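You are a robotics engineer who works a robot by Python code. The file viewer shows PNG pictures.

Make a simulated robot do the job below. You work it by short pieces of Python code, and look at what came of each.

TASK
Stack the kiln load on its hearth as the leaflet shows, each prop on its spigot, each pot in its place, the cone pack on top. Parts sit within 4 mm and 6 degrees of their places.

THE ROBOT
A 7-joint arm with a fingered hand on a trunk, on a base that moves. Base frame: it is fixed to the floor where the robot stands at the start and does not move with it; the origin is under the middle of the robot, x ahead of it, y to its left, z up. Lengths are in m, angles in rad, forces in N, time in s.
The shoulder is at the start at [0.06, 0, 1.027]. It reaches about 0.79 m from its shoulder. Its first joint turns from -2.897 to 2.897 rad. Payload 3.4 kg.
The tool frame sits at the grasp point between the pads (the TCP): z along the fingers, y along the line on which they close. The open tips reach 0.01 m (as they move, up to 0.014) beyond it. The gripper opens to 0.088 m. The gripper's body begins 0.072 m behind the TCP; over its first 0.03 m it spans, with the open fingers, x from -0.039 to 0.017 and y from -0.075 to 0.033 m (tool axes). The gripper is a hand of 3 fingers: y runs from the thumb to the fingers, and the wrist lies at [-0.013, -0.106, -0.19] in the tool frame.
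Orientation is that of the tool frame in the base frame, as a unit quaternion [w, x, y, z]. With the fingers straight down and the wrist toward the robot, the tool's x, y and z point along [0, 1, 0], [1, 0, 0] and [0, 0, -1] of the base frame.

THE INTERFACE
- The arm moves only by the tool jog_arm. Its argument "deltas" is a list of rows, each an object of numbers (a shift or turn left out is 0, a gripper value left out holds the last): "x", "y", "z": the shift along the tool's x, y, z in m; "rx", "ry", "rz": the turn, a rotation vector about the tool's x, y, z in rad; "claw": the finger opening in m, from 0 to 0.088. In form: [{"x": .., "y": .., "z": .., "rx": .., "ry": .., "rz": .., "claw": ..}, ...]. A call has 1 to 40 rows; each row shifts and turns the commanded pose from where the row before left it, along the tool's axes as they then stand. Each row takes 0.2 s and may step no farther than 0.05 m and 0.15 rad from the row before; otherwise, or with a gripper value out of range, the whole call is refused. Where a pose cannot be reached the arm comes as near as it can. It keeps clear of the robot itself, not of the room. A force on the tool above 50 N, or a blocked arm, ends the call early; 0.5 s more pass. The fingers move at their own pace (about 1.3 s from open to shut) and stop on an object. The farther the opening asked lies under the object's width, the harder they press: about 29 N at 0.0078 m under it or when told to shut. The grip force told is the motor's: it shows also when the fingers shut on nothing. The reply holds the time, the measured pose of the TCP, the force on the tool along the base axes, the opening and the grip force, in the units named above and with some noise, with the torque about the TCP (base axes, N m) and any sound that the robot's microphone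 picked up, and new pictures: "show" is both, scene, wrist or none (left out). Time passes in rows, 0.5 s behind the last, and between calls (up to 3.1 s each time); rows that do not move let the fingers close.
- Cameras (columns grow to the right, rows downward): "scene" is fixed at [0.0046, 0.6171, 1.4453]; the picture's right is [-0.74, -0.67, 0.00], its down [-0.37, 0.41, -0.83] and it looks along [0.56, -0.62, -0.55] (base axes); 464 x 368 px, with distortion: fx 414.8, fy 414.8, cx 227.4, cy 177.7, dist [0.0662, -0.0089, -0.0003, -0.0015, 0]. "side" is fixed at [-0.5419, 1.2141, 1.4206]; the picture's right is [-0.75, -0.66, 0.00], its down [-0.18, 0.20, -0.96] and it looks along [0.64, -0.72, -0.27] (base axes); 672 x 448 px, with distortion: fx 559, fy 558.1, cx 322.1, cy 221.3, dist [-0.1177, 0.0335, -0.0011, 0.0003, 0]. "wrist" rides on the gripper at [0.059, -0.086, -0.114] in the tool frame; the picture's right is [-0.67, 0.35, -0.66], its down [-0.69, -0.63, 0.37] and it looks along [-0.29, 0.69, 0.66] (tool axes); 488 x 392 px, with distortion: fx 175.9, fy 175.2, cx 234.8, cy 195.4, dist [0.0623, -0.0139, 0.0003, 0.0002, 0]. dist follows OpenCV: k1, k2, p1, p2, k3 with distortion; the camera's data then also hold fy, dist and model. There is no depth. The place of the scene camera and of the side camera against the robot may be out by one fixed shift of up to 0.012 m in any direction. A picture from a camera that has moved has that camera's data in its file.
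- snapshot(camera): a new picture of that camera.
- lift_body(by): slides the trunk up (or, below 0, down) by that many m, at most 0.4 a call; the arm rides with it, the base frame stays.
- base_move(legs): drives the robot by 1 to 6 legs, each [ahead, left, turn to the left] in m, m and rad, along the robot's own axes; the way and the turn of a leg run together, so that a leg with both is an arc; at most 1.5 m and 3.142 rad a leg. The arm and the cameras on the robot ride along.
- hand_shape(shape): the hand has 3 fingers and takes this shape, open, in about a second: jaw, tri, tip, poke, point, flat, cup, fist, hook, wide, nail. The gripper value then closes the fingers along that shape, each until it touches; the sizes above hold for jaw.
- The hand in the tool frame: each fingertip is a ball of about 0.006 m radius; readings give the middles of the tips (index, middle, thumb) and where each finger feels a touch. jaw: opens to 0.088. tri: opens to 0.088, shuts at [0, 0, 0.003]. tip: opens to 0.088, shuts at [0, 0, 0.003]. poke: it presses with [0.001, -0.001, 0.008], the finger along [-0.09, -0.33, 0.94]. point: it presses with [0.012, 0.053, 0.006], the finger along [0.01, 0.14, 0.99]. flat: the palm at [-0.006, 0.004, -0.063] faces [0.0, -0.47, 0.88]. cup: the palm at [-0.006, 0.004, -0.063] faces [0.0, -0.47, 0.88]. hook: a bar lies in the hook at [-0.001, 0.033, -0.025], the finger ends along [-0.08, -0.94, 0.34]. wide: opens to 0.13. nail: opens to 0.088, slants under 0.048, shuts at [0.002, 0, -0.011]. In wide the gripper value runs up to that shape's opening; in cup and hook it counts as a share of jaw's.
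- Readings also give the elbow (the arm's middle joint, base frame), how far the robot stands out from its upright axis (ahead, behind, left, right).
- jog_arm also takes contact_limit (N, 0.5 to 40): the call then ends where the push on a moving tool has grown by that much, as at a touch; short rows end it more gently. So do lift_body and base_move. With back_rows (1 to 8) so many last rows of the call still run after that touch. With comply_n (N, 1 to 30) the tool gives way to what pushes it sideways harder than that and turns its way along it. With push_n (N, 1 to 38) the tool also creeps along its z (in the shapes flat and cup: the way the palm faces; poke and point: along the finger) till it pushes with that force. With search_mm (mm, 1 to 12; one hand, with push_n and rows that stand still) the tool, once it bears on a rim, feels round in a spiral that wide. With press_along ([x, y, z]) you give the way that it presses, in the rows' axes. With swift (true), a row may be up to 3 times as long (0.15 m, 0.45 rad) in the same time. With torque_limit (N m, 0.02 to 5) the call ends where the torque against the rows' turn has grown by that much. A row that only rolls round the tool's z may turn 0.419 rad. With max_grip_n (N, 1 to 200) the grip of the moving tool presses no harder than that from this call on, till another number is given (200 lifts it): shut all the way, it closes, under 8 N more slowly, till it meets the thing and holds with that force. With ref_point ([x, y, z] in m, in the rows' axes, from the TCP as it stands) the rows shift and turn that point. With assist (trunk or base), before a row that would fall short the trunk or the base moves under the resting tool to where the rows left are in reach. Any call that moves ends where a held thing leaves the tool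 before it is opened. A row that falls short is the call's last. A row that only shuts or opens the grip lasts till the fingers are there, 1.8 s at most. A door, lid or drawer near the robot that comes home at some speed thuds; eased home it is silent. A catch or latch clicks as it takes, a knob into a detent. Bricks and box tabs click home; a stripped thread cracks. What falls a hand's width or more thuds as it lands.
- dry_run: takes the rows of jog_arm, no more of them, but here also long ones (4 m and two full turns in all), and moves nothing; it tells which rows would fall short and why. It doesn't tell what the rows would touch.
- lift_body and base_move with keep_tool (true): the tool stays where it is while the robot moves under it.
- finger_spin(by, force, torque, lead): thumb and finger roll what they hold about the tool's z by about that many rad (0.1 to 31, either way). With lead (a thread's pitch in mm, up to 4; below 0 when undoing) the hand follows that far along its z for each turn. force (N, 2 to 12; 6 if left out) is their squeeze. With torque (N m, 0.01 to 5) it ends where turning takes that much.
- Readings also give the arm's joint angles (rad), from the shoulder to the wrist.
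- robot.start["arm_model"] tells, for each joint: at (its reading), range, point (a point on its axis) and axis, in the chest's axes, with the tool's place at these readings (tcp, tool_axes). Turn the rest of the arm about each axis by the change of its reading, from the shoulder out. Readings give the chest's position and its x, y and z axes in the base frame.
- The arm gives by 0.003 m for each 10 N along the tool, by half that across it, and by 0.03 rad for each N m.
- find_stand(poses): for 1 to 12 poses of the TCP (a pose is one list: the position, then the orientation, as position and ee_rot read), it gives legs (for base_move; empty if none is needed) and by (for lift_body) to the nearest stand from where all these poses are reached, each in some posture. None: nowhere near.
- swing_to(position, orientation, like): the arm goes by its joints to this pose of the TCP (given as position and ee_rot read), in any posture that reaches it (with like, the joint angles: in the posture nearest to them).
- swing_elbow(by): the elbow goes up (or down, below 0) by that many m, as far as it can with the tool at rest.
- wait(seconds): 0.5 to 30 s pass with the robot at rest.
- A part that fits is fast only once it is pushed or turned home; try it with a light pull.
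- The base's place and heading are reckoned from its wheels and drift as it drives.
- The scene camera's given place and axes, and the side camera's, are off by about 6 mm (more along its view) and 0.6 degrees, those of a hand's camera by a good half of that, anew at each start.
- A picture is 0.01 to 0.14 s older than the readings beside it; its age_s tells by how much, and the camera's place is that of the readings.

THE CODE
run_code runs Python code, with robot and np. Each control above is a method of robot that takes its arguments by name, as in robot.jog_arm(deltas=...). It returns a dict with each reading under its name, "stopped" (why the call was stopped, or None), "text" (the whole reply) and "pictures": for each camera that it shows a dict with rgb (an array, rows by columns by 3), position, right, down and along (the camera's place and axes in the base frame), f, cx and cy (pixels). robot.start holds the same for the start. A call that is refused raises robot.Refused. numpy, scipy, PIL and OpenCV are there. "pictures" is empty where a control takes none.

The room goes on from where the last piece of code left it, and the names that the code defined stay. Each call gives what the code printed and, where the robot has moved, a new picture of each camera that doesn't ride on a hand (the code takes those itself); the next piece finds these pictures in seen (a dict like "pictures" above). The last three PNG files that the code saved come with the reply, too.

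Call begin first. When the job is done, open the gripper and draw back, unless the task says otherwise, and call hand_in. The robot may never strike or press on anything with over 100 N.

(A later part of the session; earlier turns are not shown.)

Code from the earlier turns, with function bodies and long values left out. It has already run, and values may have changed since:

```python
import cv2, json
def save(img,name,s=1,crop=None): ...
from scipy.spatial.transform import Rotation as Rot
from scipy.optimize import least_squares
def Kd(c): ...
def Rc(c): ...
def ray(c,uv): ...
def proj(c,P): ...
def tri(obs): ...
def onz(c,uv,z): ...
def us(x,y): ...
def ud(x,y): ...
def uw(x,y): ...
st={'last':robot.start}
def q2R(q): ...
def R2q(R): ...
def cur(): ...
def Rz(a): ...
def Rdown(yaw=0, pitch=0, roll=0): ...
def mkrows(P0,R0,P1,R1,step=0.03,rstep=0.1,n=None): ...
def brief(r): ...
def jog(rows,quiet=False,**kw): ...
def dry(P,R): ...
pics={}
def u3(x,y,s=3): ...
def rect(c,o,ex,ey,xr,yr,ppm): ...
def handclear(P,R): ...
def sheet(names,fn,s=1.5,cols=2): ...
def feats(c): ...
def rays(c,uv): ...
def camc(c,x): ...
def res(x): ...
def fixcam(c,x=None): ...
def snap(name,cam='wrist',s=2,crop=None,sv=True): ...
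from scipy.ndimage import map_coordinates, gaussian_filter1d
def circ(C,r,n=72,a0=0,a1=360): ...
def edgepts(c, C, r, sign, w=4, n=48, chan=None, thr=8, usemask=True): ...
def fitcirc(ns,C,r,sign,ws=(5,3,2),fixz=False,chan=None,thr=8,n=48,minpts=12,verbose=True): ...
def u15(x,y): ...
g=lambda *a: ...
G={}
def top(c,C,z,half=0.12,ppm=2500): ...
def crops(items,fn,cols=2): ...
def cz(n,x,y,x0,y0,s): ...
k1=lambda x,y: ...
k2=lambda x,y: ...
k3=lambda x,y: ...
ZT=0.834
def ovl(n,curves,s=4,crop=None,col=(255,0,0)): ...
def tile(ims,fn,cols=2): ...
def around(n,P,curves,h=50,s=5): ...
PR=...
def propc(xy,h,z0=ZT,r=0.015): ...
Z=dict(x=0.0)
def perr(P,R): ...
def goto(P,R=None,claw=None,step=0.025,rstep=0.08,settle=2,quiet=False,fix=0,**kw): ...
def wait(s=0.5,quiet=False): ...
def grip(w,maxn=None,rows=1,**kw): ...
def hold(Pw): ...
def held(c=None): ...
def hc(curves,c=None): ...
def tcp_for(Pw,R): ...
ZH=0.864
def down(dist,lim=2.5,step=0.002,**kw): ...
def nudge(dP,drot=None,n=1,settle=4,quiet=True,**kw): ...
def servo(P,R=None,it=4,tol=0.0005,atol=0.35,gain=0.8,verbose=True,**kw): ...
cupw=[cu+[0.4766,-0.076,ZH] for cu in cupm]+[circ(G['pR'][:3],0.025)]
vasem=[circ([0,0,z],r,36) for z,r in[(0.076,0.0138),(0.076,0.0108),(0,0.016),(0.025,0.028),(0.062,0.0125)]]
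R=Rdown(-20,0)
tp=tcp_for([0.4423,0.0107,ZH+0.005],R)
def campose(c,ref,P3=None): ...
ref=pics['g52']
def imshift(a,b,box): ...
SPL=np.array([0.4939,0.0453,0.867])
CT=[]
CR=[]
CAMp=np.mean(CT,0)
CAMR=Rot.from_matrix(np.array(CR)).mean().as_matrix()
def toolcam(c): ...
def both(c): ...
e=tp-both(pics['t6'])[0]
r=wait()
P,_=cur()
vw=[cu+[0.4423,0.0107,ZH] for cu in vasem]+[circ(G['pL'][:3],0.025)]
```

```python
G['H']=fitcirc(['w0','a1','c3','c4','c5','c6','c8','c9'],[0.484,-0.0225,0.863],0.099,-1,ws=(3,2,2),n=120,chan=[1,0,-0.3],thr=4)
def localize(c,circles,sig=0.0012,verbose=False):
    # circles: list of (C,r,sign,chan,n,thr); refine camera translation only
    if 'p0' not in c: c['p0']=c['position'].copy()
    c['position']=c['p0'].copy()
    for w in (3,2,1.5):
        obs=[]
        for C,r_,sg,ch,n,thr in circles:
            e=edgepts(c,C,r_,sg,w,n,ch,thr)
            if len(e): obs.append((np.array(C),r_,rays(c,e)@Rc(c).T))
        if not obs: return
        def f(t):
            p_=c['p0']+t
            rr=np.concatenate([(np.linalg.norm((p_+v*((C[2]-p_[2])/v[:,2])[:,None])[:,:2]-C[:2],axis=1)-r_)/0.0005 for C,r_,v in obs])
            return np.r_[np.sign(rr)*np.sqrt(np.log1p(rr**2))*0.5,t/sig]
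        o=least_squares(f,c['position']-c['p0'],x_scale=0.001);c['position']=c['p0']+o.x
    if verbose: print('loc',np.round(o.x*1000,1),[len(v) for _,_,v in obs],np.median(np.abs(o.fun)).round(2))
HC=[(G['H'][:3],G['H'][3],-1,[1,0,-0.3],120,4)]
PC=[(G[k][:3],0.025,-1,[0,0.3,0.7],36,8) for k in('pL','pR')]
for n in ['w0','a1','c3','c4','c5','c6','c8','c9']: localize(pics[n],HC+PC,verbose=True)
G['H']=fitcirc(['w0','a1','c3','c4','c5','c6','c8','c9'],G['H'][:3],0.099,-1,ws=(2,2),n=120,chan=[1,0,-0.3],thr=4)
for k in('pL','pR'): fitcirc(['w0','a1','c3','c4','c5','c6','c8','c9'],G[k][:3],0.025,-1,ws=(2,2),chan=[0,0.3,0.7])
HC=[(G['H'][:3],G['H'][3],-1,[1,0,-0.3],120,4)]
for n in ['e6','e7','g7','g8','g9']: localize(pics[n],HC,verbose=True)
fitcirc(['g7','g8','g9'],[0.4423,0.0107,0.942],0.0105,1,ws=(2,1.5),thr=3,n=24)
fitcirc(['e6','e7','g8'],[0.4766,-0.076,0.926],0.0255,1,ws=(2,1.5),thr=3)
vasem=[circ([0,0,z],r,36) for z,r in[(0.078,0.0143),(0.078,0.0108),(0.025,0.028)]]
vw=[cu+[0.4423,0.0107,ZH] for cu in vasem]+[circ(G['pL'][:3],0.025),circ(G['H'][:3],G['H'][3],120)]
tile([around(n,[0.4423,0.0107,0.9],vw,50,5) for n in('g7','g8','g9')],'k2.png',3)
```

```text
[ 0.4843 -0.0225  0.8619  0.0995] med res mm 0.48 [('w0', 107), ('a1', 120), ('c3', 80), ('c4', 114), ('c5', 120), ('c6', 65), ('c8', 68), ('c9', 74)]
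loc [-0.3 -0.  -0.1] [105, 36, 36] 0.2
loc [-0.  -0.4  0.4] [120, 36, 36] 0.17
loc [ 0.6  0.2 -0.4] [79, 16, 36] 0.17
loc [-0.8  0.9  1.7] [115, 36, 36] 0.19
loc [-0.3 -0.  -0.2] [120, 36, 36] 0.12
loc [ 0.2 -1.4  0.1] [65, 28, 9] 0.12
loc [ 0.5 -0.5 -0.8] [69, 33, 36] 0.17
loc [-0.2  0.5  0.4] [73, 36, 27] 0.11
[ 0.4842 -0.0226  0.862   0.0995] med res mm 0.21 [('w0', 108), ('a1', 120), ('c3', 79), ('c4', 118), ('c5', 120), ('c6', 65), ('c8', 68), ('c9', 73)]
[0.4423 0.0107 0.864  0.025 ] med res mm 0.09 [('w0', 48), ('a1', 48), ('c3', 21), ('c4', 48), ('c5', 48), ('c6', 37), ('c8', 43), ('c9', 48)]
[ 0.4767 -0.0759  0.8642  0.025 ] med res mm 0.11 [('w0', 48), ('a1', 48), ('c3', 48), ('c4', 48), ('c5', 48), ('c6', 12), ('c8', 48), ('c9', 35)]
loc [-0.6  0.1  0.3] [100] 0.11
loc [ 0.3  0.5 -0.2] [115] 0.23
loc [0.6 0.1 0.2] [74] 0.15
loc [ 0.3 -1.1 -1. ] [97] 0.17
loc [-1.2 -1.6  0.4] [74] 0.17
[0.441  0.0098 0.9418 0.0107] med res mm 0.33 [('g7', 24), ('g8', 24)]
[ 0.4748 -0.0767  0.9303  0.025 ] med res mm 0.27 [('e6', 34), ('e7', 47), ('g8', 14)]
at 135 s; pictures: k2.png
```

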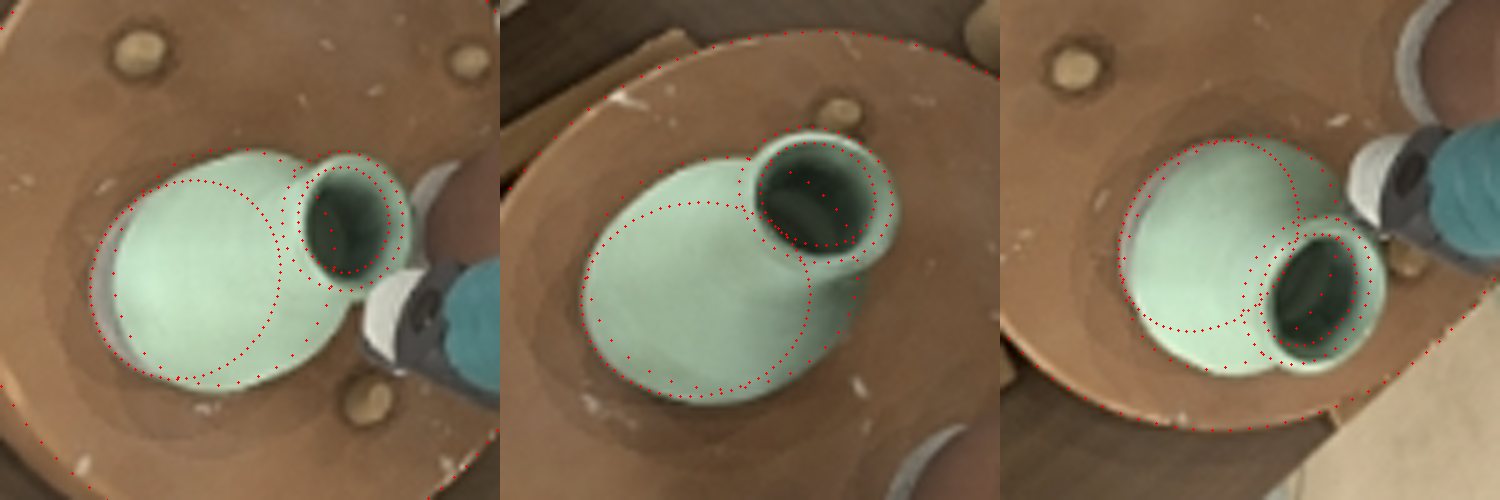

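```python
def look(camP,R,name,**kw):
    goto(np.array(camP)-R@CAMp,R,settle=4,quiet=True,**kw);return snap(name,sv=False)
for n,cp,R in [('h0',[0.45,-0.02,1.12],Rdown(0,-30)),('h1',[0.44,-0.07,1.12],Rdown(25,-25))]:
    print(cp-R@CAMp);c=look(cp,R,n);localize(c,HC,verbose=True)
cupm=[circ([0,0,0.0625],r,48) for r in (0.0255,0.029)]
cupw=[cu+[0.4766,-0.076,ZH] for cu in cupm]+[circ(G['pR'][:3],0.025)]
tile([around(n,[0.4423,0.0107,0.92],vw,36,7) for n in('h0','h1','g8')]+[around(n,[0.4766,-0.076,0.91],cupw,42,6) for n in('h0','h1','e7')],'k2.png',3)
```

```text
[ 0.4662 -0.0803  0.9773]
loc [-1.6 -0.1 -0.8] [96] 0.12
[ 0.4914 -0.1126  0.9792]
loc [-0.5 -0.2  0.2] [117] 0.23
at 140 s; pictures: scene, side, k2.png
```

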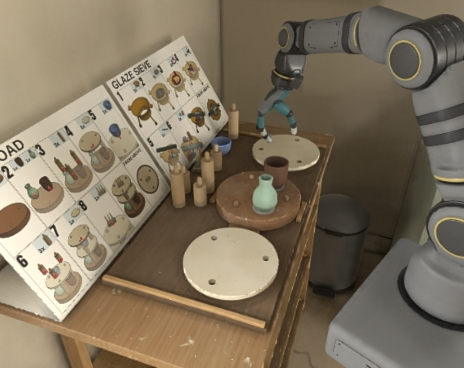

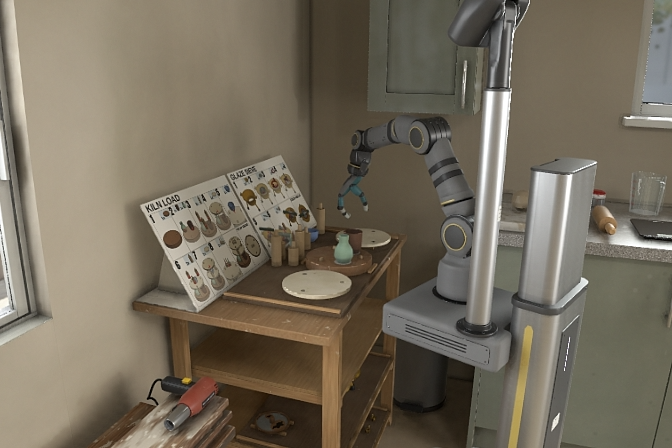

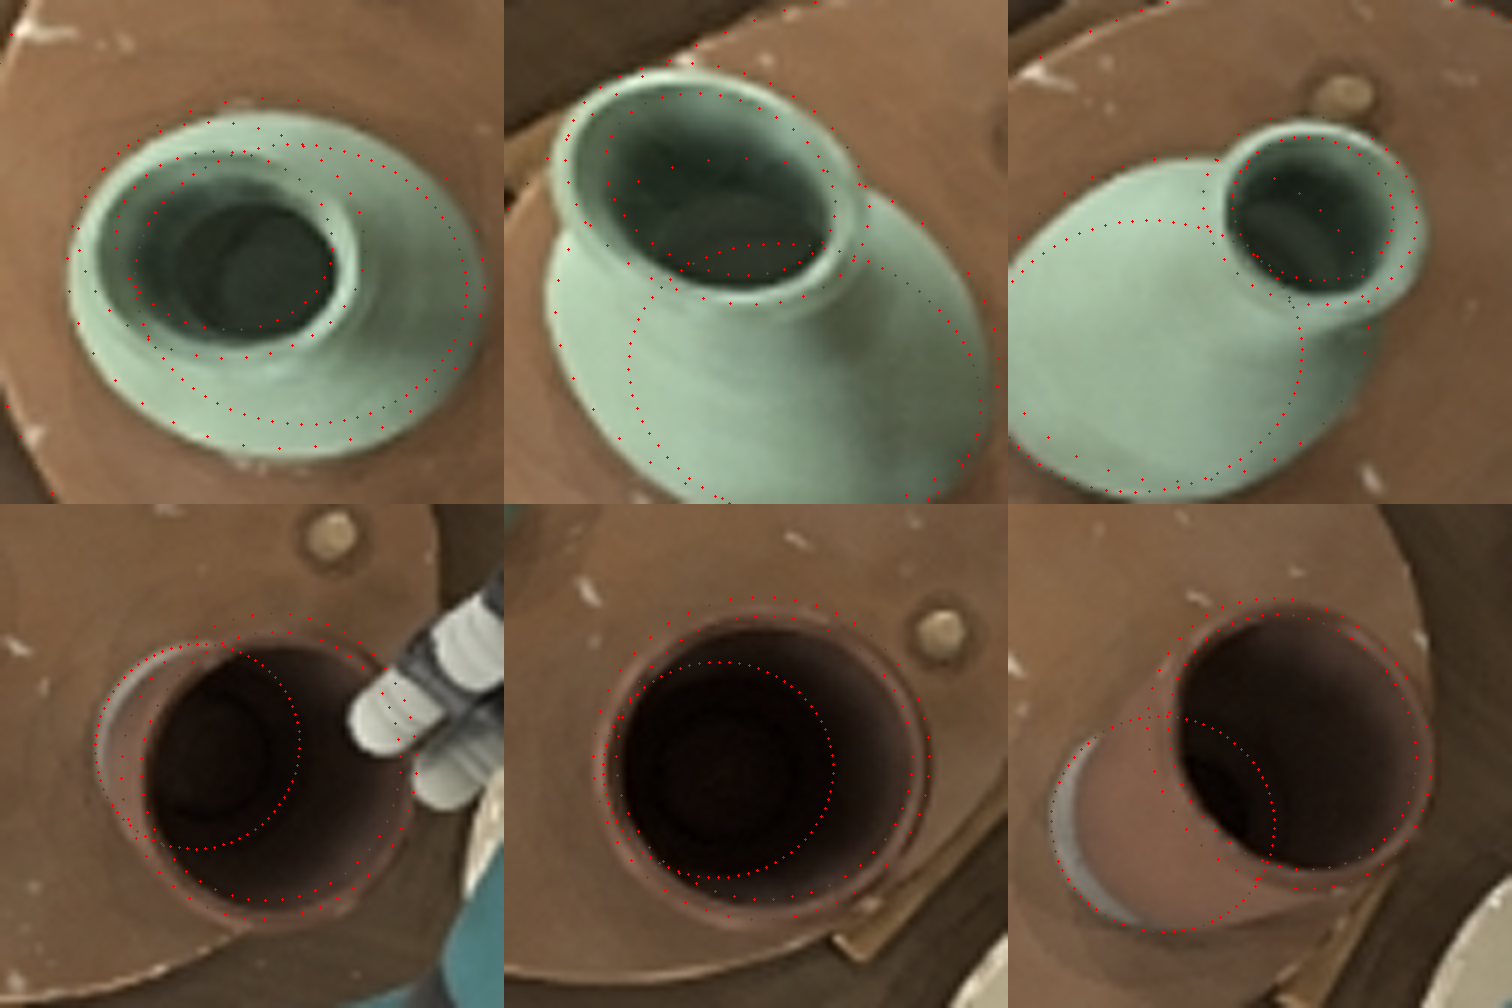

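```python
HCn=np.array([0.4842,-0.0226])
SP={k:np.r_[HCn+0.068*np.array([np.cos(np.radians(a)),np.sin(np.radians(a))]),ZH] for k,a in dict(N=-158.2,L=81.8,R=-38.2).items()};print(SP)
def propm(h,r=0.015): return [circ([0,0,0],r,36),circ([0,0,h],r,36),circ([0,0,h+0.016],0.0055,12)]
goto([0.52,-0.05,1.02],Rdown(0,0),quiet=True)
R=Rdown(-15,0)
def gpos(xy,z,R,ox=-0.002,oy=-0.0005): return np.array([xy[0],xy[1],z])-R@np.array([ox,oy,0])
goto(gpos(PR['T2'],0.985,R),R,claw=0.05,settle=4);snap('i0',sv=False)
goto(gpos(PR['T2'],0.955,R),R,settle=4,step=0.012);snap('i1',sv=False)
allp=lambda ks: sum([[cu+[*PR[k],ZT] for cu in propm(0.09 if k[0]=='T' else 0.054)] for k in ks],[])
tile([around(n,[*PR['T2'],0.89],allp(PR),70,5) for n in('i0','i1')],'k2.png',2)
```

```text
{'N': array([ 0.4211, -0.0479,  0.864 ]), 'L': array([0.4939, 0.0447, 0.864 ]), 'R': array([ 0.5376, -0.0647,  0.864 ])}
t 143.8 p [0.6101 0.0201 0.9838] F [0.4, 0.2, -0.5] T [0.01, 0.01, 0.01] w 0.0487 g 0.1 
   err mm [ 2.9 -1.1  1.2] deg [0.09 0.07 0.11]
t 145.3 p [0.6158 0.0172 0.9551] F [-0.9, 0.0, 0.6] T [0.0, 0.0, 0.02] w 0.0487 g 0.1 
   err mm [-2.8  1.8 -0.1] deg [-0.11 -0.23 -0.14]
at 145 s; pictures: scene, side, k2.png
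```

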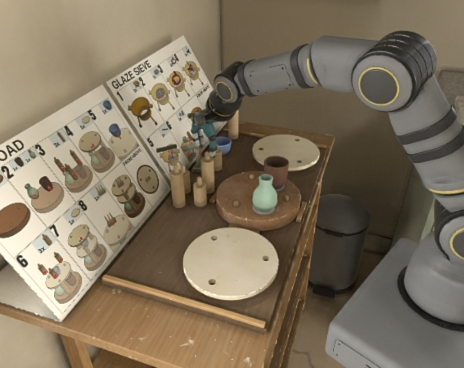

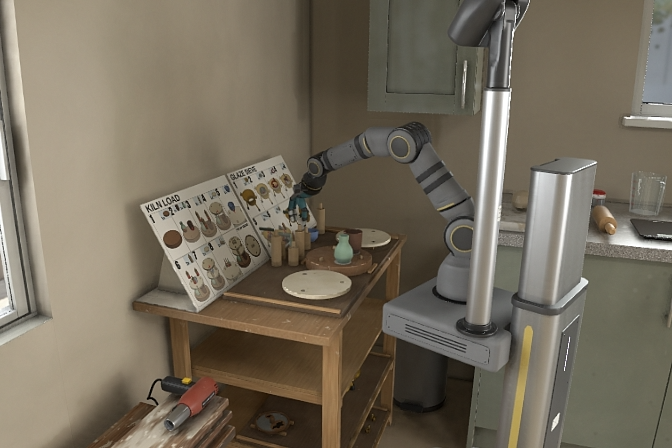

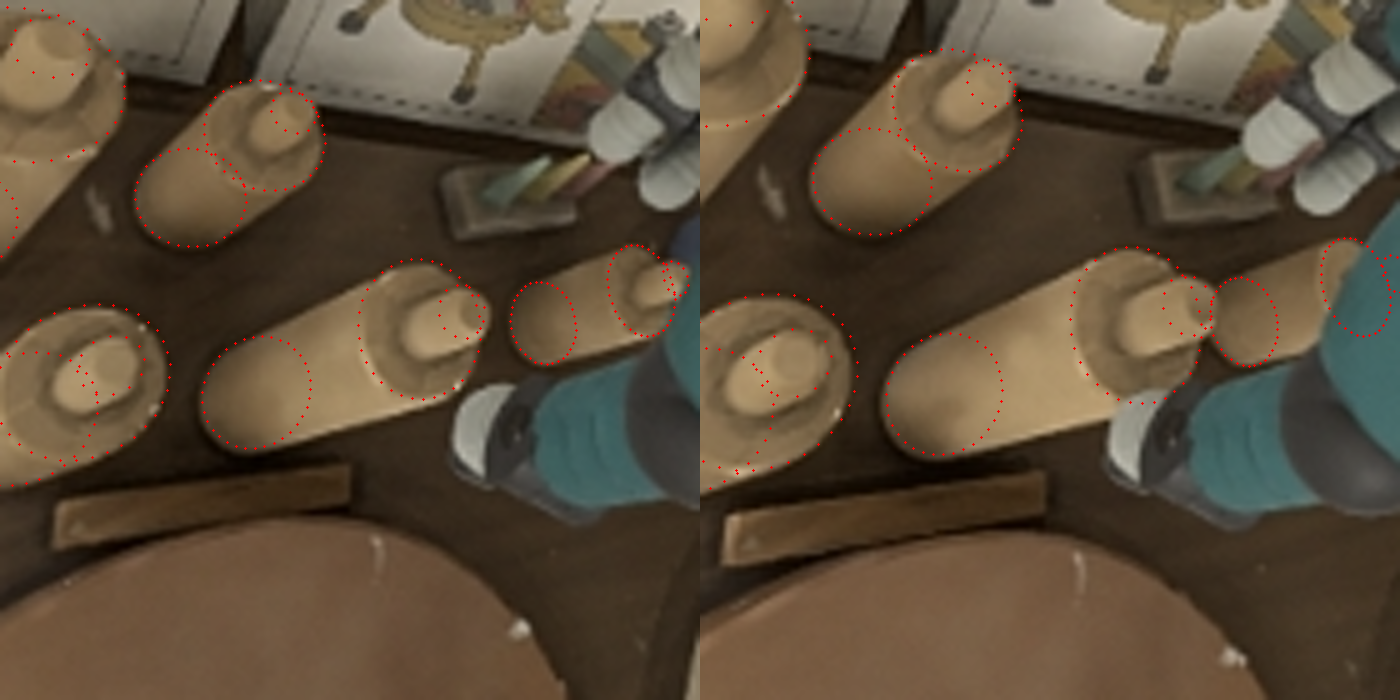

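```python
st['C']=cur()
def cmd(): return st['C'][0].copy(),st['C'][1].copy()
def fuse(al=0.3):
    P,R=st['C'];p_,r_=cur()
    if np.linalg.norm(p_-P)>0.008 or Rot.from_matrix(r_@R.T).magnitude()>0.04: al=1
    st['C']=(P+al*(p_-P),Rot.from_rotvec(al*Rot.from_matrix(r_@R.T).as_rotvec()).as_matrix()@R)
def jog(rows,quiet=False,**kw):
    r=robot.jog_arm(deltas=rows,**kw); st['last']=r
    P,R=cmd();mv=False
    for w in rows:
        d_=np.array([w.get(k,0) for k in 'xyz']);a=np.array([w.get(k,0) for k in('rx','ry','rz')])
        mv|=bool(np.any(d_) or np.any(a));P=P+R@d_;R=R@Rot.from_rotvec(a).as_matrix()
    st['C']=(P,R)
    fuse(1 if (r['stopped'] or 'push_n' in kw or 'comply_n' in kw) else (0.35 if mv else 0.1))
    if not quiet or r['stopped']: brief(r)
    return r
def goto(P,R=None,claw=None,step=0.025,rstep=0.08,settle=4,quiet=False,**kw):
    P=np.array(P,float);P0,R0=cmd()
    if R is None: R=st.get('R',R0)
    st['R']=R;st['P']=P
    rows=mkrows(P0,R0,P,R,step,rstep)+[dict(Z) for _ in range(settle)]
    if claw is not None: rows[0]['claw']=claw
    for i in range(0,len(rows),40):
        r=jog(rows[i:i+40],quiet=True,**kw)
        if r['stopped']: raise RuntimeError('stopped')
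    e,a=perr(P,R)
    if not quiet: brief(r);print('   err mm',np.round(e*1000,1),'deg',np.round(a,2))
    if np.linalg.norm(e)>0.008 or np.linalg.norm(a)>3:
        print(r['text']);raise RuntimeError('fell short')
    return r
goto(gpos(PR['T2'],0.95,R),R,step=0.012)
goto(gpos(PR['T2'],0.94,R),R,step=0.012)
goto(gpos(PR['T2'],0.9135,R),R,step=0.01,contact_limit=4)
snap('i2',sv=False)
r=grip(0.0,14,rows=2);print(r['fingertips'],r.get('touch'))
hold([*PR['T2'],ZT]);snap('i3',sv=False)
P,_=cmd();goto(P+[0,0,0.06],R,step=0.01);r=wait();print(r['mean force'],r['fingertips'],r.get('touch'));snap('i4',sv=False)
def inhand(c,curves,off=None,Ro=None):
    p_,R_=toolcam(c);off=st['off'] if off is None else off;Ro=st['Ro'] if Ro is None else Ro
    return [p_+R_@off+cu@(R_@Ro).T for cu in curves]
tile([ovl(n,inhand(pics[n],propm(0.09)),6,(160,185,260,285)) for n in('i2','i3','i4')],'k2.png',3)
```

```text
t 146.4 p [0.6127 0.019  0.9504] F [0.3, 0.3, -0.1] T [-0.04, 0.0, 0.0] w 0.0487 g 0.0 
   err mm [ 0.3  0.  -0.4] deg [-0.11 -0.23 -0.14]
t 147.5 p [0.6127 0.0177 0.9393] F [-0.5, 0.2, 0.9] T [-0.04, -0.01, -0.01] w 0.0487 g 0.0 
   err mm [0.3 1.3 0.7] deg [-0.11 -0.23 -0.14]
t 149.5 p [0.612  0.0193 0.9128] F [0.1, 0.0, -0.5] T [0.02, 0.03, -0.02] w 0.0487 g 0.1 
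   err mm [ 1.  -0.3  0.7] deg [ 0.34  0.12 -0.05]
t 151.2 p [0.6116 0.0187 0.9143] F [-0.1, 0.1, 0.1] T [-0.02, 0.02, 0.03] w 0.024 g 14.2 
[[0.0056, 0.0181, 0.0028], [-0.0096, 0.0185, 0.0027], [0.0006, -0.0185, 0.0023]] [[0.0052, 0.0144, 0.0031], [-0.0071, 0.0137, 0.0031], [0.0003, -0.0131, 0.003]]
offset in tool [-0.0009  0.0005  0.0803]
t 153.5 p [0.6133 0.0199 0.973 ] F [0.3, -0.7, -1.6] T [0.01, 0.0, 0.02] w 0.023 g 14.0 
   err mm [-0.8 -0.8  0.4] deg [ 0.34  0.12 -0.05]
t 154.0 p [0.6132 0.0199 0.9728] F [0.3, 0.0, -0.7] T [-0.02, 0.0, 0.02] w 0.023 g 14.3 
[0.41, 0.06, -1.71] [[0.0056, 0.0156, 0.0032], [-0.0096, 0.017, 0.0023], [0.0006, -0.0185, 0.0023]] [[0.0044, 0.0126, 0.003], [-0.007, 0.0145, 0.0035], [0.0004, -0.0165, 0.0026]]
at 154 s; pictures: scene, side, k2.png
```

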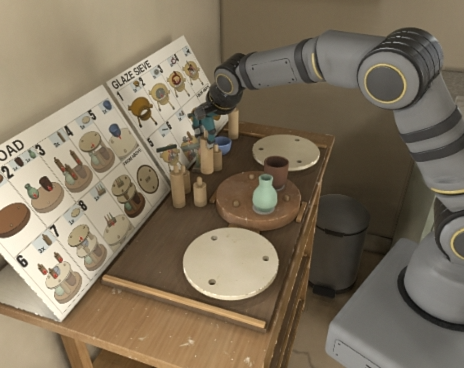

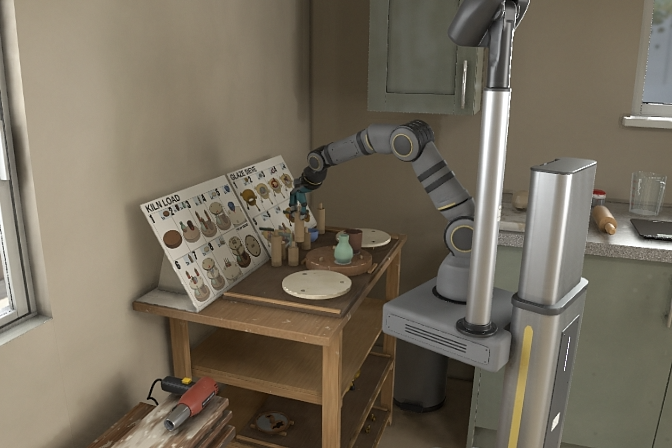

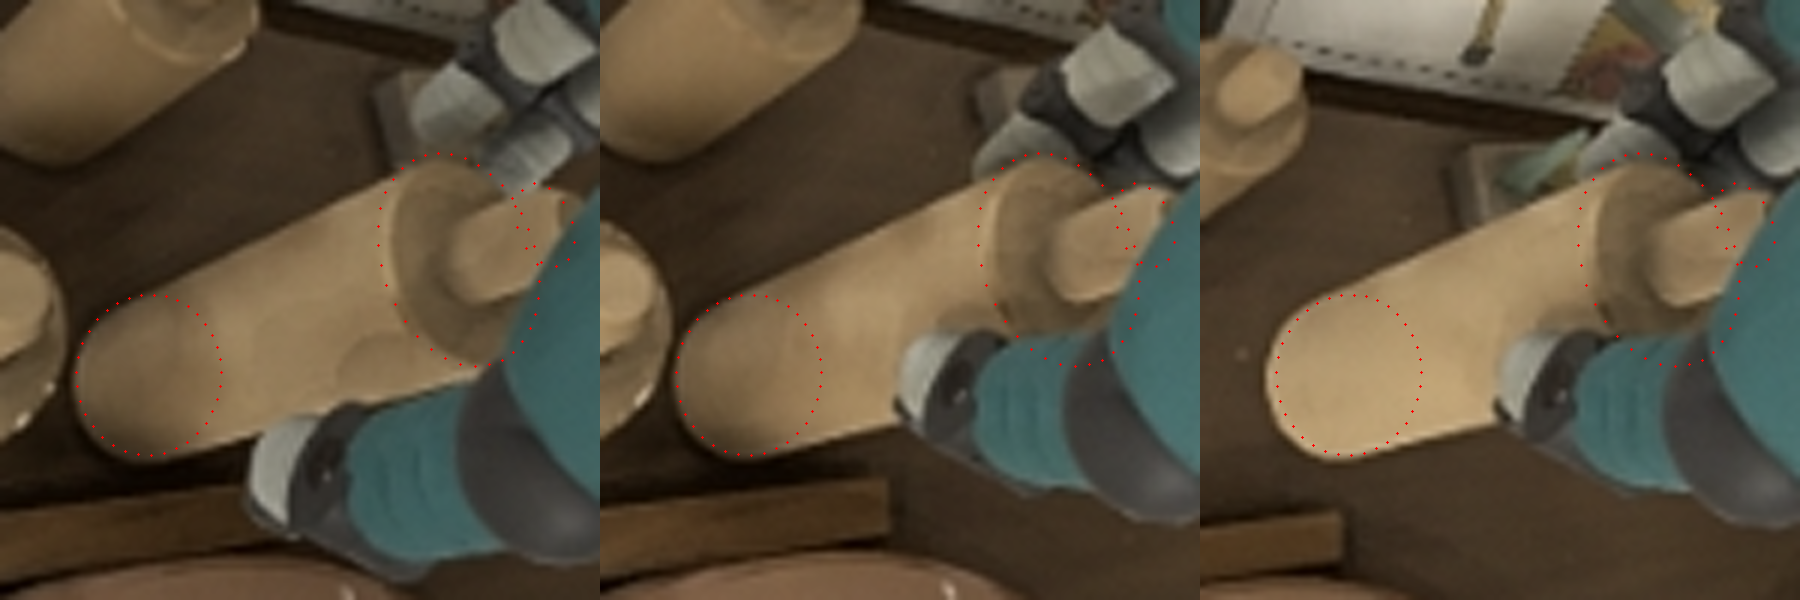

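```python
def toolframe_cam(c):
    d_=dict(c);d_['position']=CAMp.copy();d_['right'],d_['down'],d_['along']=CAMR.T;return d_
def cylsil(cam,B,ax,h,r_,top=True):
    # silhouette points of a cylinder: foot centre B, axis ax (up); returns pts and a point just inside for each
    v=cam['position']-B;v=v-ax*(v@ax);D=np.linalg.norm(v);e1=v/D;e2=np.cross(ax,e1);th=np.arccos(r_/D)
    pts=[];ins=[]
    for s_ in(1,-1):
        nrm=np.cos(th)*e1+s_*np.sin(th)*e2
        for z in np.linspace(0.003,h-0.002,22):
            q=B+ax*z+r_*nrm;pts.append((q,q+ax*0.001));ins.append(B+ax*z)
    for a in np.linspace(-th*0.9,th*0.9,16):
        q=B+r_*(np.cos(a)*e1+np.sin(a)*e2);pts.append((q,q+0.001*(-np.sin(a)*e1+np.cos(a)*e2)));ins.append(B+ax*0.005)
    if top:
        for a in np.linspace(th*1.05,2*np.pi-th*1.05,16):
            q=B+ax*h+r_*(np.cos(a)*e1+np.sin(a)*e2);pts.append((q,q+0.001*(-np.sin(a)*e1+np.cos(a)*e2)));ins.append(B+ax*h)
    A=proj(cam,np.array([p_[0] for p_ in pts]));Bq=proj(cam,np.array([p_[1] for p_ in pts]));I=proj(cam,np.array(ins))
    T=Bq-A;N=np.c_[T[:,1],-T[:,0]];N/=np.linalg.norm(N,axis=1)[:,None];N*=np.sign(((A-I)*N).sum(1))[:,None]
    return A,N
def findedges(c,A,N,w,chan,thr):
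    g=c['rgb'].astype(float)@np.array(chan);ts=np.arange(-w-1,w+1.01,0.25);E=np.full(len(A),np.nan)
    for j,(p_,n_) in enumerate(zip(A,N)):
        q=p_+ts[:,None]*n_;v=map_coordinates(g,[q[:,1],q[:,0]],order=1);dv=np.abs(gaussian_filter1d(v,2,order=1)*4)
        i=dv[4:-4].argmax()+4
        if dv[i]<thr or dv[i]<dv[i-1] or dv[i]<dv[i+1]: continue
        E[j]=ts[i]+.25*(dv[i-1]-dv[i+1])/(2*(dv[i-1]-2*dv[i]+dv[i+1]))
    return E
def fitprop(c,off,h,sig=(0.003,0.003,0.0007,0.03,0.03,0.0007,0.0005),cam=None,up=(0,0,-1.),chan=(1,0,-0.5),thr=6,fn=None):
    cam=toolframe_cam(c) if cam is None else cam
    x0=np.r_[off,0,0,h,0.015];x=x0.copy()
    def mdl(y):
        ax=np.array(up)+[y[3],y[4],0];return cylsil(cam,y[:3],ax/np.linalg.norm(ax),y[5],y[6])
    for w in(3,2,1.5):
        A,N=mdl(x);E=findedges(c,A,N,w,chan,thr);ok=~np.isnan(E);Q=A+N*np.nan_to_num(E)[:,None]
        def f(y):
            A,N=mdl(y);rr=((Q-A)*N).sum(1)[ok]/0.3
            return np.r_[np.sign(rr)*np.sqrt(np.log1p(rr**2))*0.7,(y-x0)/np.array(sig)]
        o=least_squares(f,x,x_scale=np.array(sig));x=o.x
    print('foot mm',np.round(x[:3]*1000,1),'lean deg',np.round(np.degrees(x[3:5]),1),'h,r',x[5:].round(4),'n',ok.sum(),'res',np.median(np.abs(o.fun)).round(2))
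    u=A.mean(0).round().astype(int);im=ovl(c,[],6,(u[0]-50,u[1]-50,u[0]+50,u[1]+50))
    for a in mdl(x)[0]: cv2.circle(im,tuple(int(v) for v in (a-u+50.5)*6),1,(255,0,0),-1)
    for a in Q[ok]: cv2.circle(im,tuple(int(v) for v in (a-u+50.5)*6),1,(0,255,0),-1)
    return x,im
x2,im2=fitprop(pics['i2'],st['off'],0.09,sig=(0.003,0.003,0.002,0.004,0.004,0.003,0.0005))
x3,im3=fitprop(pics['i3'],x2[:3],x2[5])
x4,im4=fitprop(pics['i4'],x2[:3],x2[5])
tile([im2,im3,im4],'k2.png',3)
for n in('i2','i3'): print(toolcam(pics[n])[0],pics[n]['tool'][0])
```

```text
foot mm [-1.3 -0.9 80.4] lean deg [-0. -0.] h,r [0.0906 0.0149] n 67 res 0.17
foot mm [-1.1 -0.2 80.4] lean deg [-0.5 -0. ] h,r [0.0906 0.0151] n 59 res 0.17
foot mm [ 0.3 -0.8 80.4] lean deg [-1.5  0. ] h,r [0.0907 0.0151] n 59 res 0.16
[0.6111 0.0185 0.9143] [0.612  0.0193 0.9128]
[0.6113 0.0179 0.9118] [0.6116 0.0187 0.9143]
at 154 s; pictures: k2.png
```

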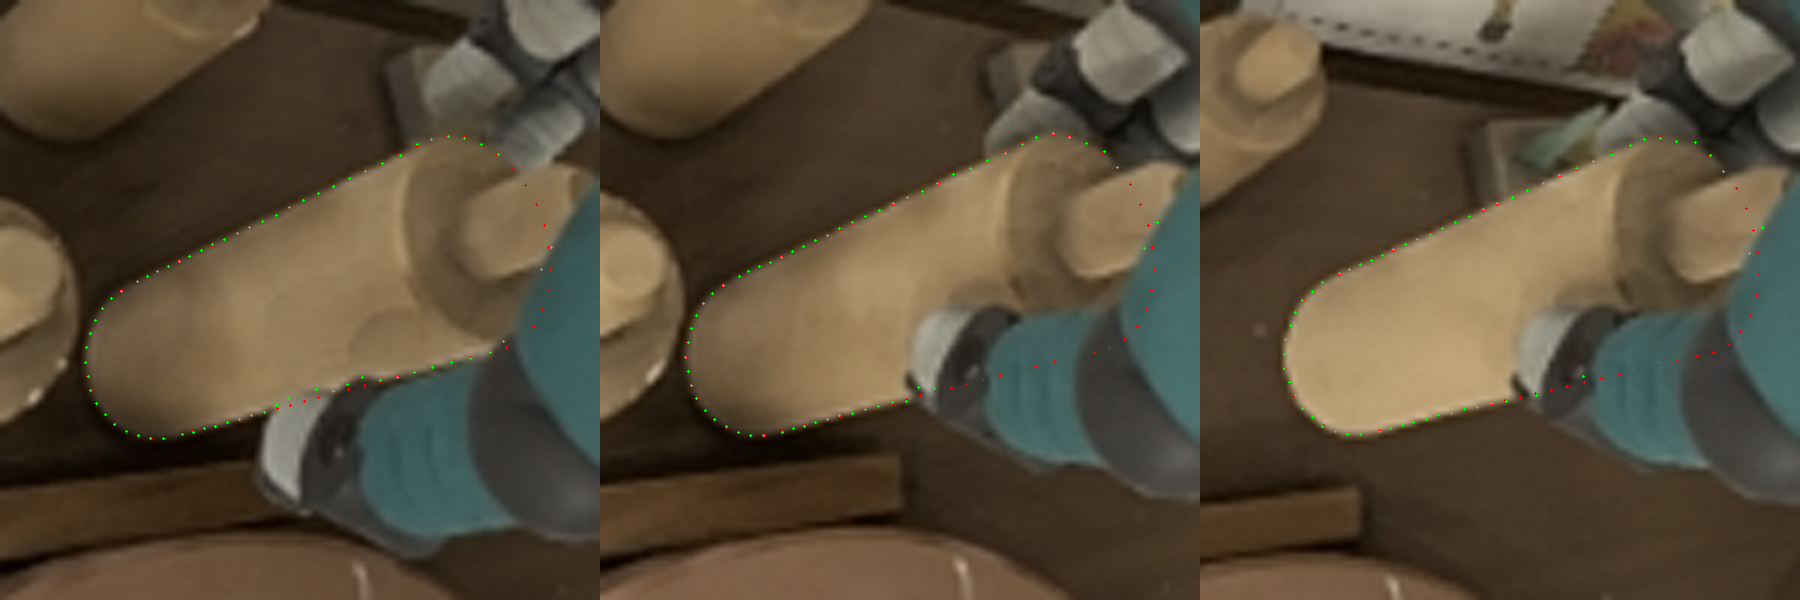

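```python
st['off']=np.array([0.0,-0.0008,0.0804])
def align(target,R,circles,name,it=3,tol=0.0007):
    for i in range(it+1):
        c=snap(name,sv=False);localize(c,circles)
        p_,R_=toolcam(c);foot=p_+R_@st['off'];e=np.array(target)-foot
        print('  foot err by picture',np.round(e*1000,1),' by readings',np.round((target-held()[0])*1000,1),'loc',np.round((c['position']-c['p0'])*1000,1))
        if np.abs(e[:2]).max()<tol or i==it: return e
        nudge([e[0]*.85,e[1]*.85,0])
R=Rdown(-30,0)
goto(tcp_for(SP['R']+[0,0,0.035],R),R,step=0.015)
snap('i5',sv=False);localize(pics['i5'],HC,verbose=True)
goto(tcp_for(SP['R']+[0,0,0.018],R),R,step=0.008)
align(SP['R']+[0,0,0.018],R,HC,'i6')
spc=[circ(v+[0,0,z],r_,14) for v in SP.values() for z,r_ in((0,0.0055),(0.011,0.003))]+[circ(G['H'][:3],G['H'][3],120)]
tile([ovl(n,spc+inhand(pics[n],propm(0.09)),4,(80,170,280,350)) for n in('i5','i6')],'k2.png',2)
```

```text
t 156.8 p [ 0.5348 -0.0633  0.9806] F [0.3, 0.9, -1.5] T [0.01, -0.02, 0.01] w 0.0215 g 14.1 
   err mm [ 3.5 -1.8 -1.2] deg [0.   0.   0.41]
loc [-0.9 -1.6  0.2] [41] 0.14
t 158.2 p [ 0.5382 -0.0629  0.9631] F [-0.3, 0.1, -2.1] T [0.04, 0.02, -0.01] w 0.0215 g 14.2 
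   err mm [ 0.1 -2.2 -0.7] deg [0.   0.   0.41]
  foot err by picture [ 1.3  0.1 -0.4]  by readings [ 0.1 -2.2 -0.7] loc [-0.6 -1.6  0.8]
  foot err by picture [-0.3  0.4 -0.8]  by readings [-2.3 -1.3  0. ] loc [-0.4 -2.3  0.7]
at 159 s; pictures: scene, side, k2.png
```

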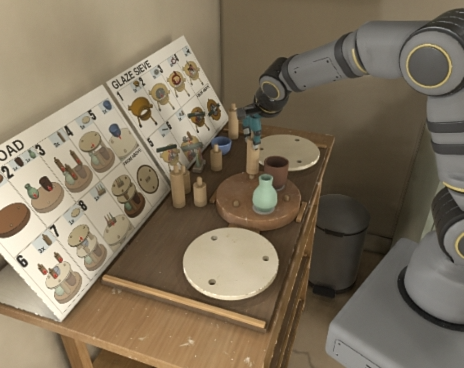

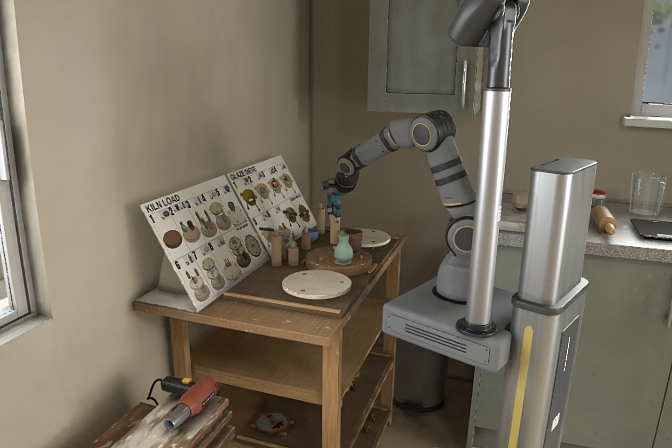

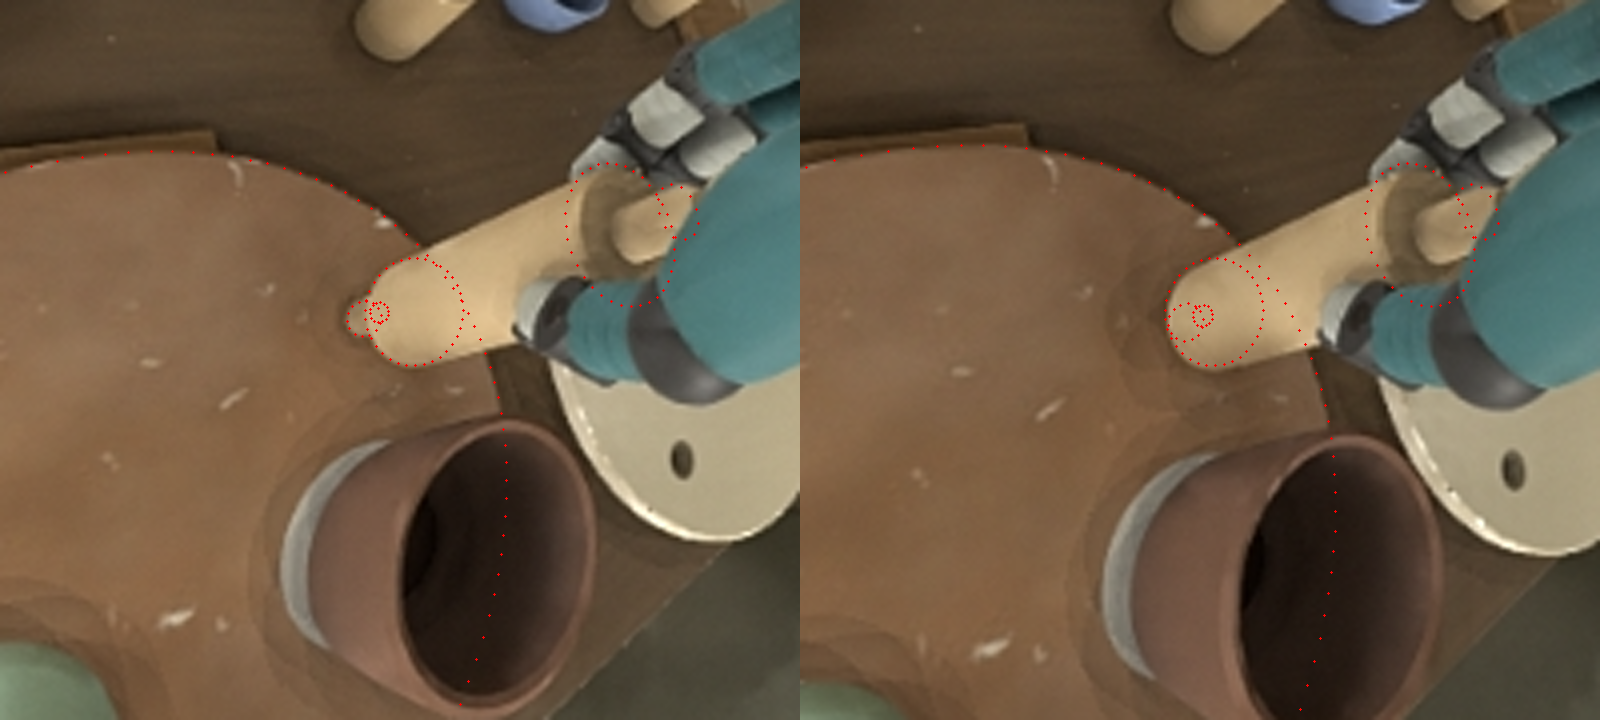

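```python
r=down(0.022,lim=4,step=0.002);r=wait();print('foot',held()[0],r['mean force'],r['fingertips'])
c=snap('i7',sv=False);localize(c,HC,verbose=True);p_,R_=toolcam(c);print('foot by pic',p_+R_@st['off'])
x,im=fitprop(c,st['off'],0.0906)
tile([ovl(c,[cu+SP['R'] for cu in propm(0.09)],6,(160,185,260,285)),im],'k2.png',2)
```

```text
t 162.4 p [ 0.5396 -0.0644  0.9439] F [0.8, 0.5, 0.0] T [0.04, 0.02, -0.01] w 0.022 g 14.1 STOP:stopped in row 12: the force on the tool changed by as much as was asked; the commanded pose now lies on the row's line, as far along as the tool got
t 162.9 p [ 0.5396 -0.0644  0.944 ] F [-1.1, -0.3, -0.6] T [0.03, 0.02, 0.02] w 0.022 g 13.8 
foot [ 0.5389 -0.064   0.8636] [0.38, 0.43, -0.44] [[0.0043, 0.0161, 0.0026], [-0.0096, 0.017, 0.0023], [0.0012, -0.0196, 0.0015]]
loc [-0.6 -0.3  0.4] [39] 0.18
foot by pic [ 0.5382 -0.0653  0.8628]
foot mm [-0.9 -1.  80.4] lean deg [-0.2 -0.3] h,r [0.0906 0.0149] n 60 res 0.22
at 163 s; pictures: scene, side, k2.png
```

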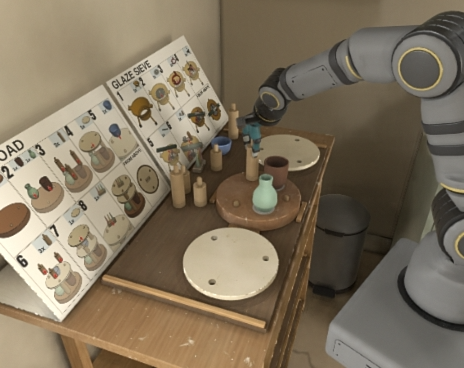

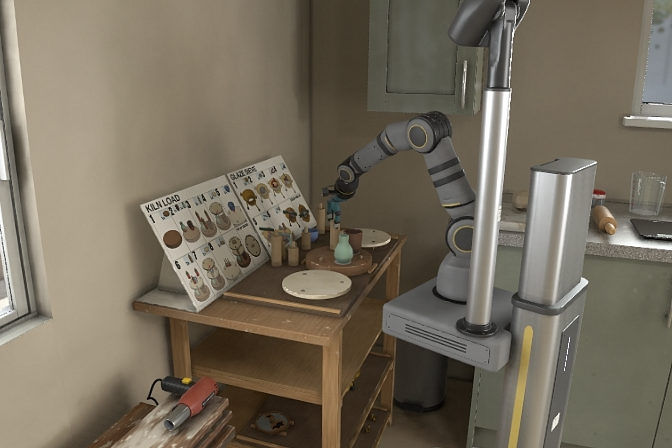

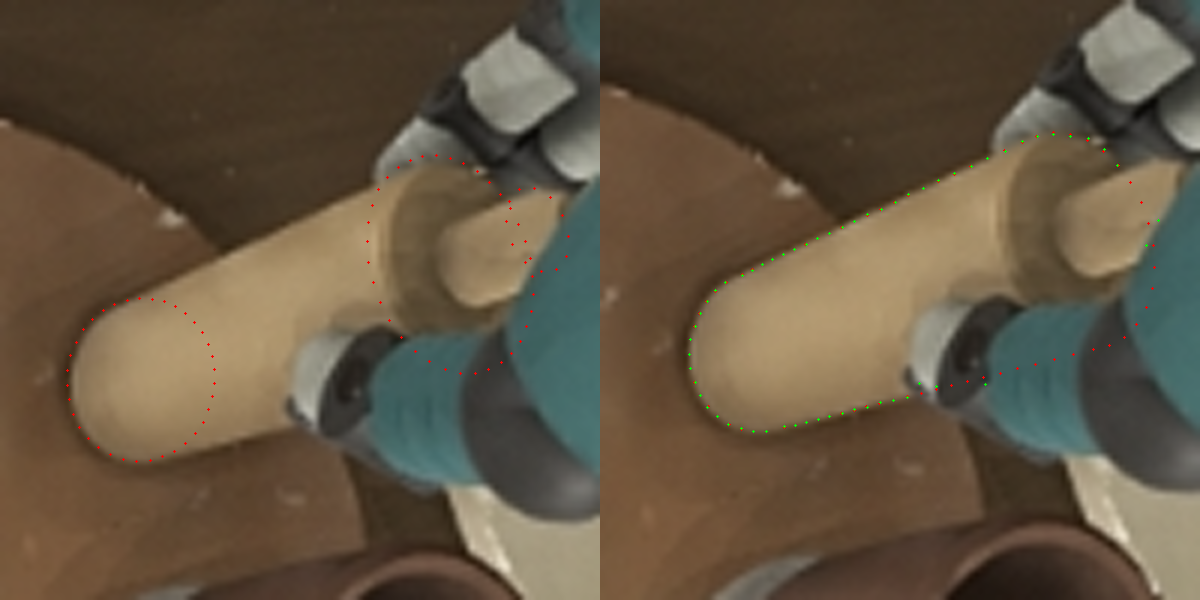

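```python
def release(w1,w2,up,R=None):
    jog([dict(claw=w1),dict(Z)],quiet=True);jog([dict(claw=w2),dict(Z)],quiet=True)
    P,R_=cmd();return goto(P+[0,0,up],R_ if R is None else R,step=0.012,quiet=True)
release(0.038,0.05,0.06,R)
c=snap('i8',sv=False);localize(c,HC,verbose=True)
xw,imw=fitprop(c,SP['R'],0.0906,cam=c,up=(0,0,1.),sig=(0.002,0.002,0.0005,0.003,0.003,0.002,0.0005))
def pickprop(k,h,R,zg,name,w=0.05,F=14,zs=1.0,lift=0.06):
    goto(gpos(PR[k],zs,R),R,claw=w,quiet=True)
    goto(gpos(PR[k],ZT+h+0.035,R),R,step=0.015,quiet=True)
    c=snap(name+'a',sv=False)
    p_,R_=toolcam(c);x,ima=fitprop(c,R_.T@(np.array([*PR[k],ZT])-p_),h,sig=(0.002,0.002,0.001,0.004,0.004,0.001,0.0005))
    print('world',p_+R_@x[:3],PR[k])
    if np.abs(x[:2]-[-0.002,-0.0005]).max()>0.005: tile([ima],'k2.png',1);raise RuntimeError('not where expected')
    d_=R_@np.array([x[0]+0.002,x[1]+0.0005,0])*0.6;P,_=cmd()
    goto([P[0]+d_[0],P[1]+d_[1],zg],R,step=0.008,contact_limit=4,quiet=True)
    c=snap(name+'b',sv=False)
    x,imb=fitprop(c,[-0.002,-0.0005,(cmd()[0][2]+toolcam(c)[0][2])/2-ZT],h,sig=(0.002,0.002,0.001,0.004,0.004,0.001,0.0005))
    r=grip(0.0,F,rows=2);print(r.get('touch'))
    if not 0.018<r['gripper_width']<0.032: raise RuntimeError('grip')
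    P,_=cmd();goto(P+[0,0,lift],R,step=0.01,quiet=True);r=wait();print(r['mean force'])
    c=snap(name+'c',sv=False);x,imc=fitprop(c,x[:3],h)
    st['off']=x[:3].copy();st['Ro']=R.T.copy();st['fit']=x
    return [ima,imb,imc]
R=Rdown(-10,0)
ims=pickprop('T1',0.0906,R,0.9135,'j',lift=0.05)
tile([imw]+ims,'k2.png',2)
```

```text
loc [ 0.2 -1.4  0.1] [44] 0.17
foot mm [537.3 -65.3 864. ] lean deg [-0.  0.] h,r [0.09   0.0149] n 72 res 0.21
foot mm [ -1.2  -1.5 124.6] lean deg [-0.  -0.1] h,r [0.0904 0.015 ] n 71 res 0.19
world [0.6232 0.104  0.8339] [0.6248, 0.1048]
foot mm [-1.7  0.1 79.9] lean deg [-0. -0.] h,r [0.0903 0.0149] n 65 res 0.26
t 176.8 p [0.6247 0.1063 0.9142] F [-0.1, 0.8, 0.0] T [-0.01, -0.01, -0.01] w 0.0213 g 14.0 
[[0.0048, 0.011, 0.003], [-0.0091, 0.0141, 0.0029], [0.0003, -0.0147, 0.0022]]
t 179.4 p [0.6249 0.1094 0.9642] F [0.2, 0.1, -1.4] T [0.0, 0.0, 0.01] w 0.0212 g 14.0 
[-0.11, -0.17, -1.21]
foot mm [-0.5 -0.8 79.9] lean deg [-2.3 -1.2] h,r [0.0907 0.0151] n 57 res 0.16
at 179 s; pictures: scene, side, k2.png
```

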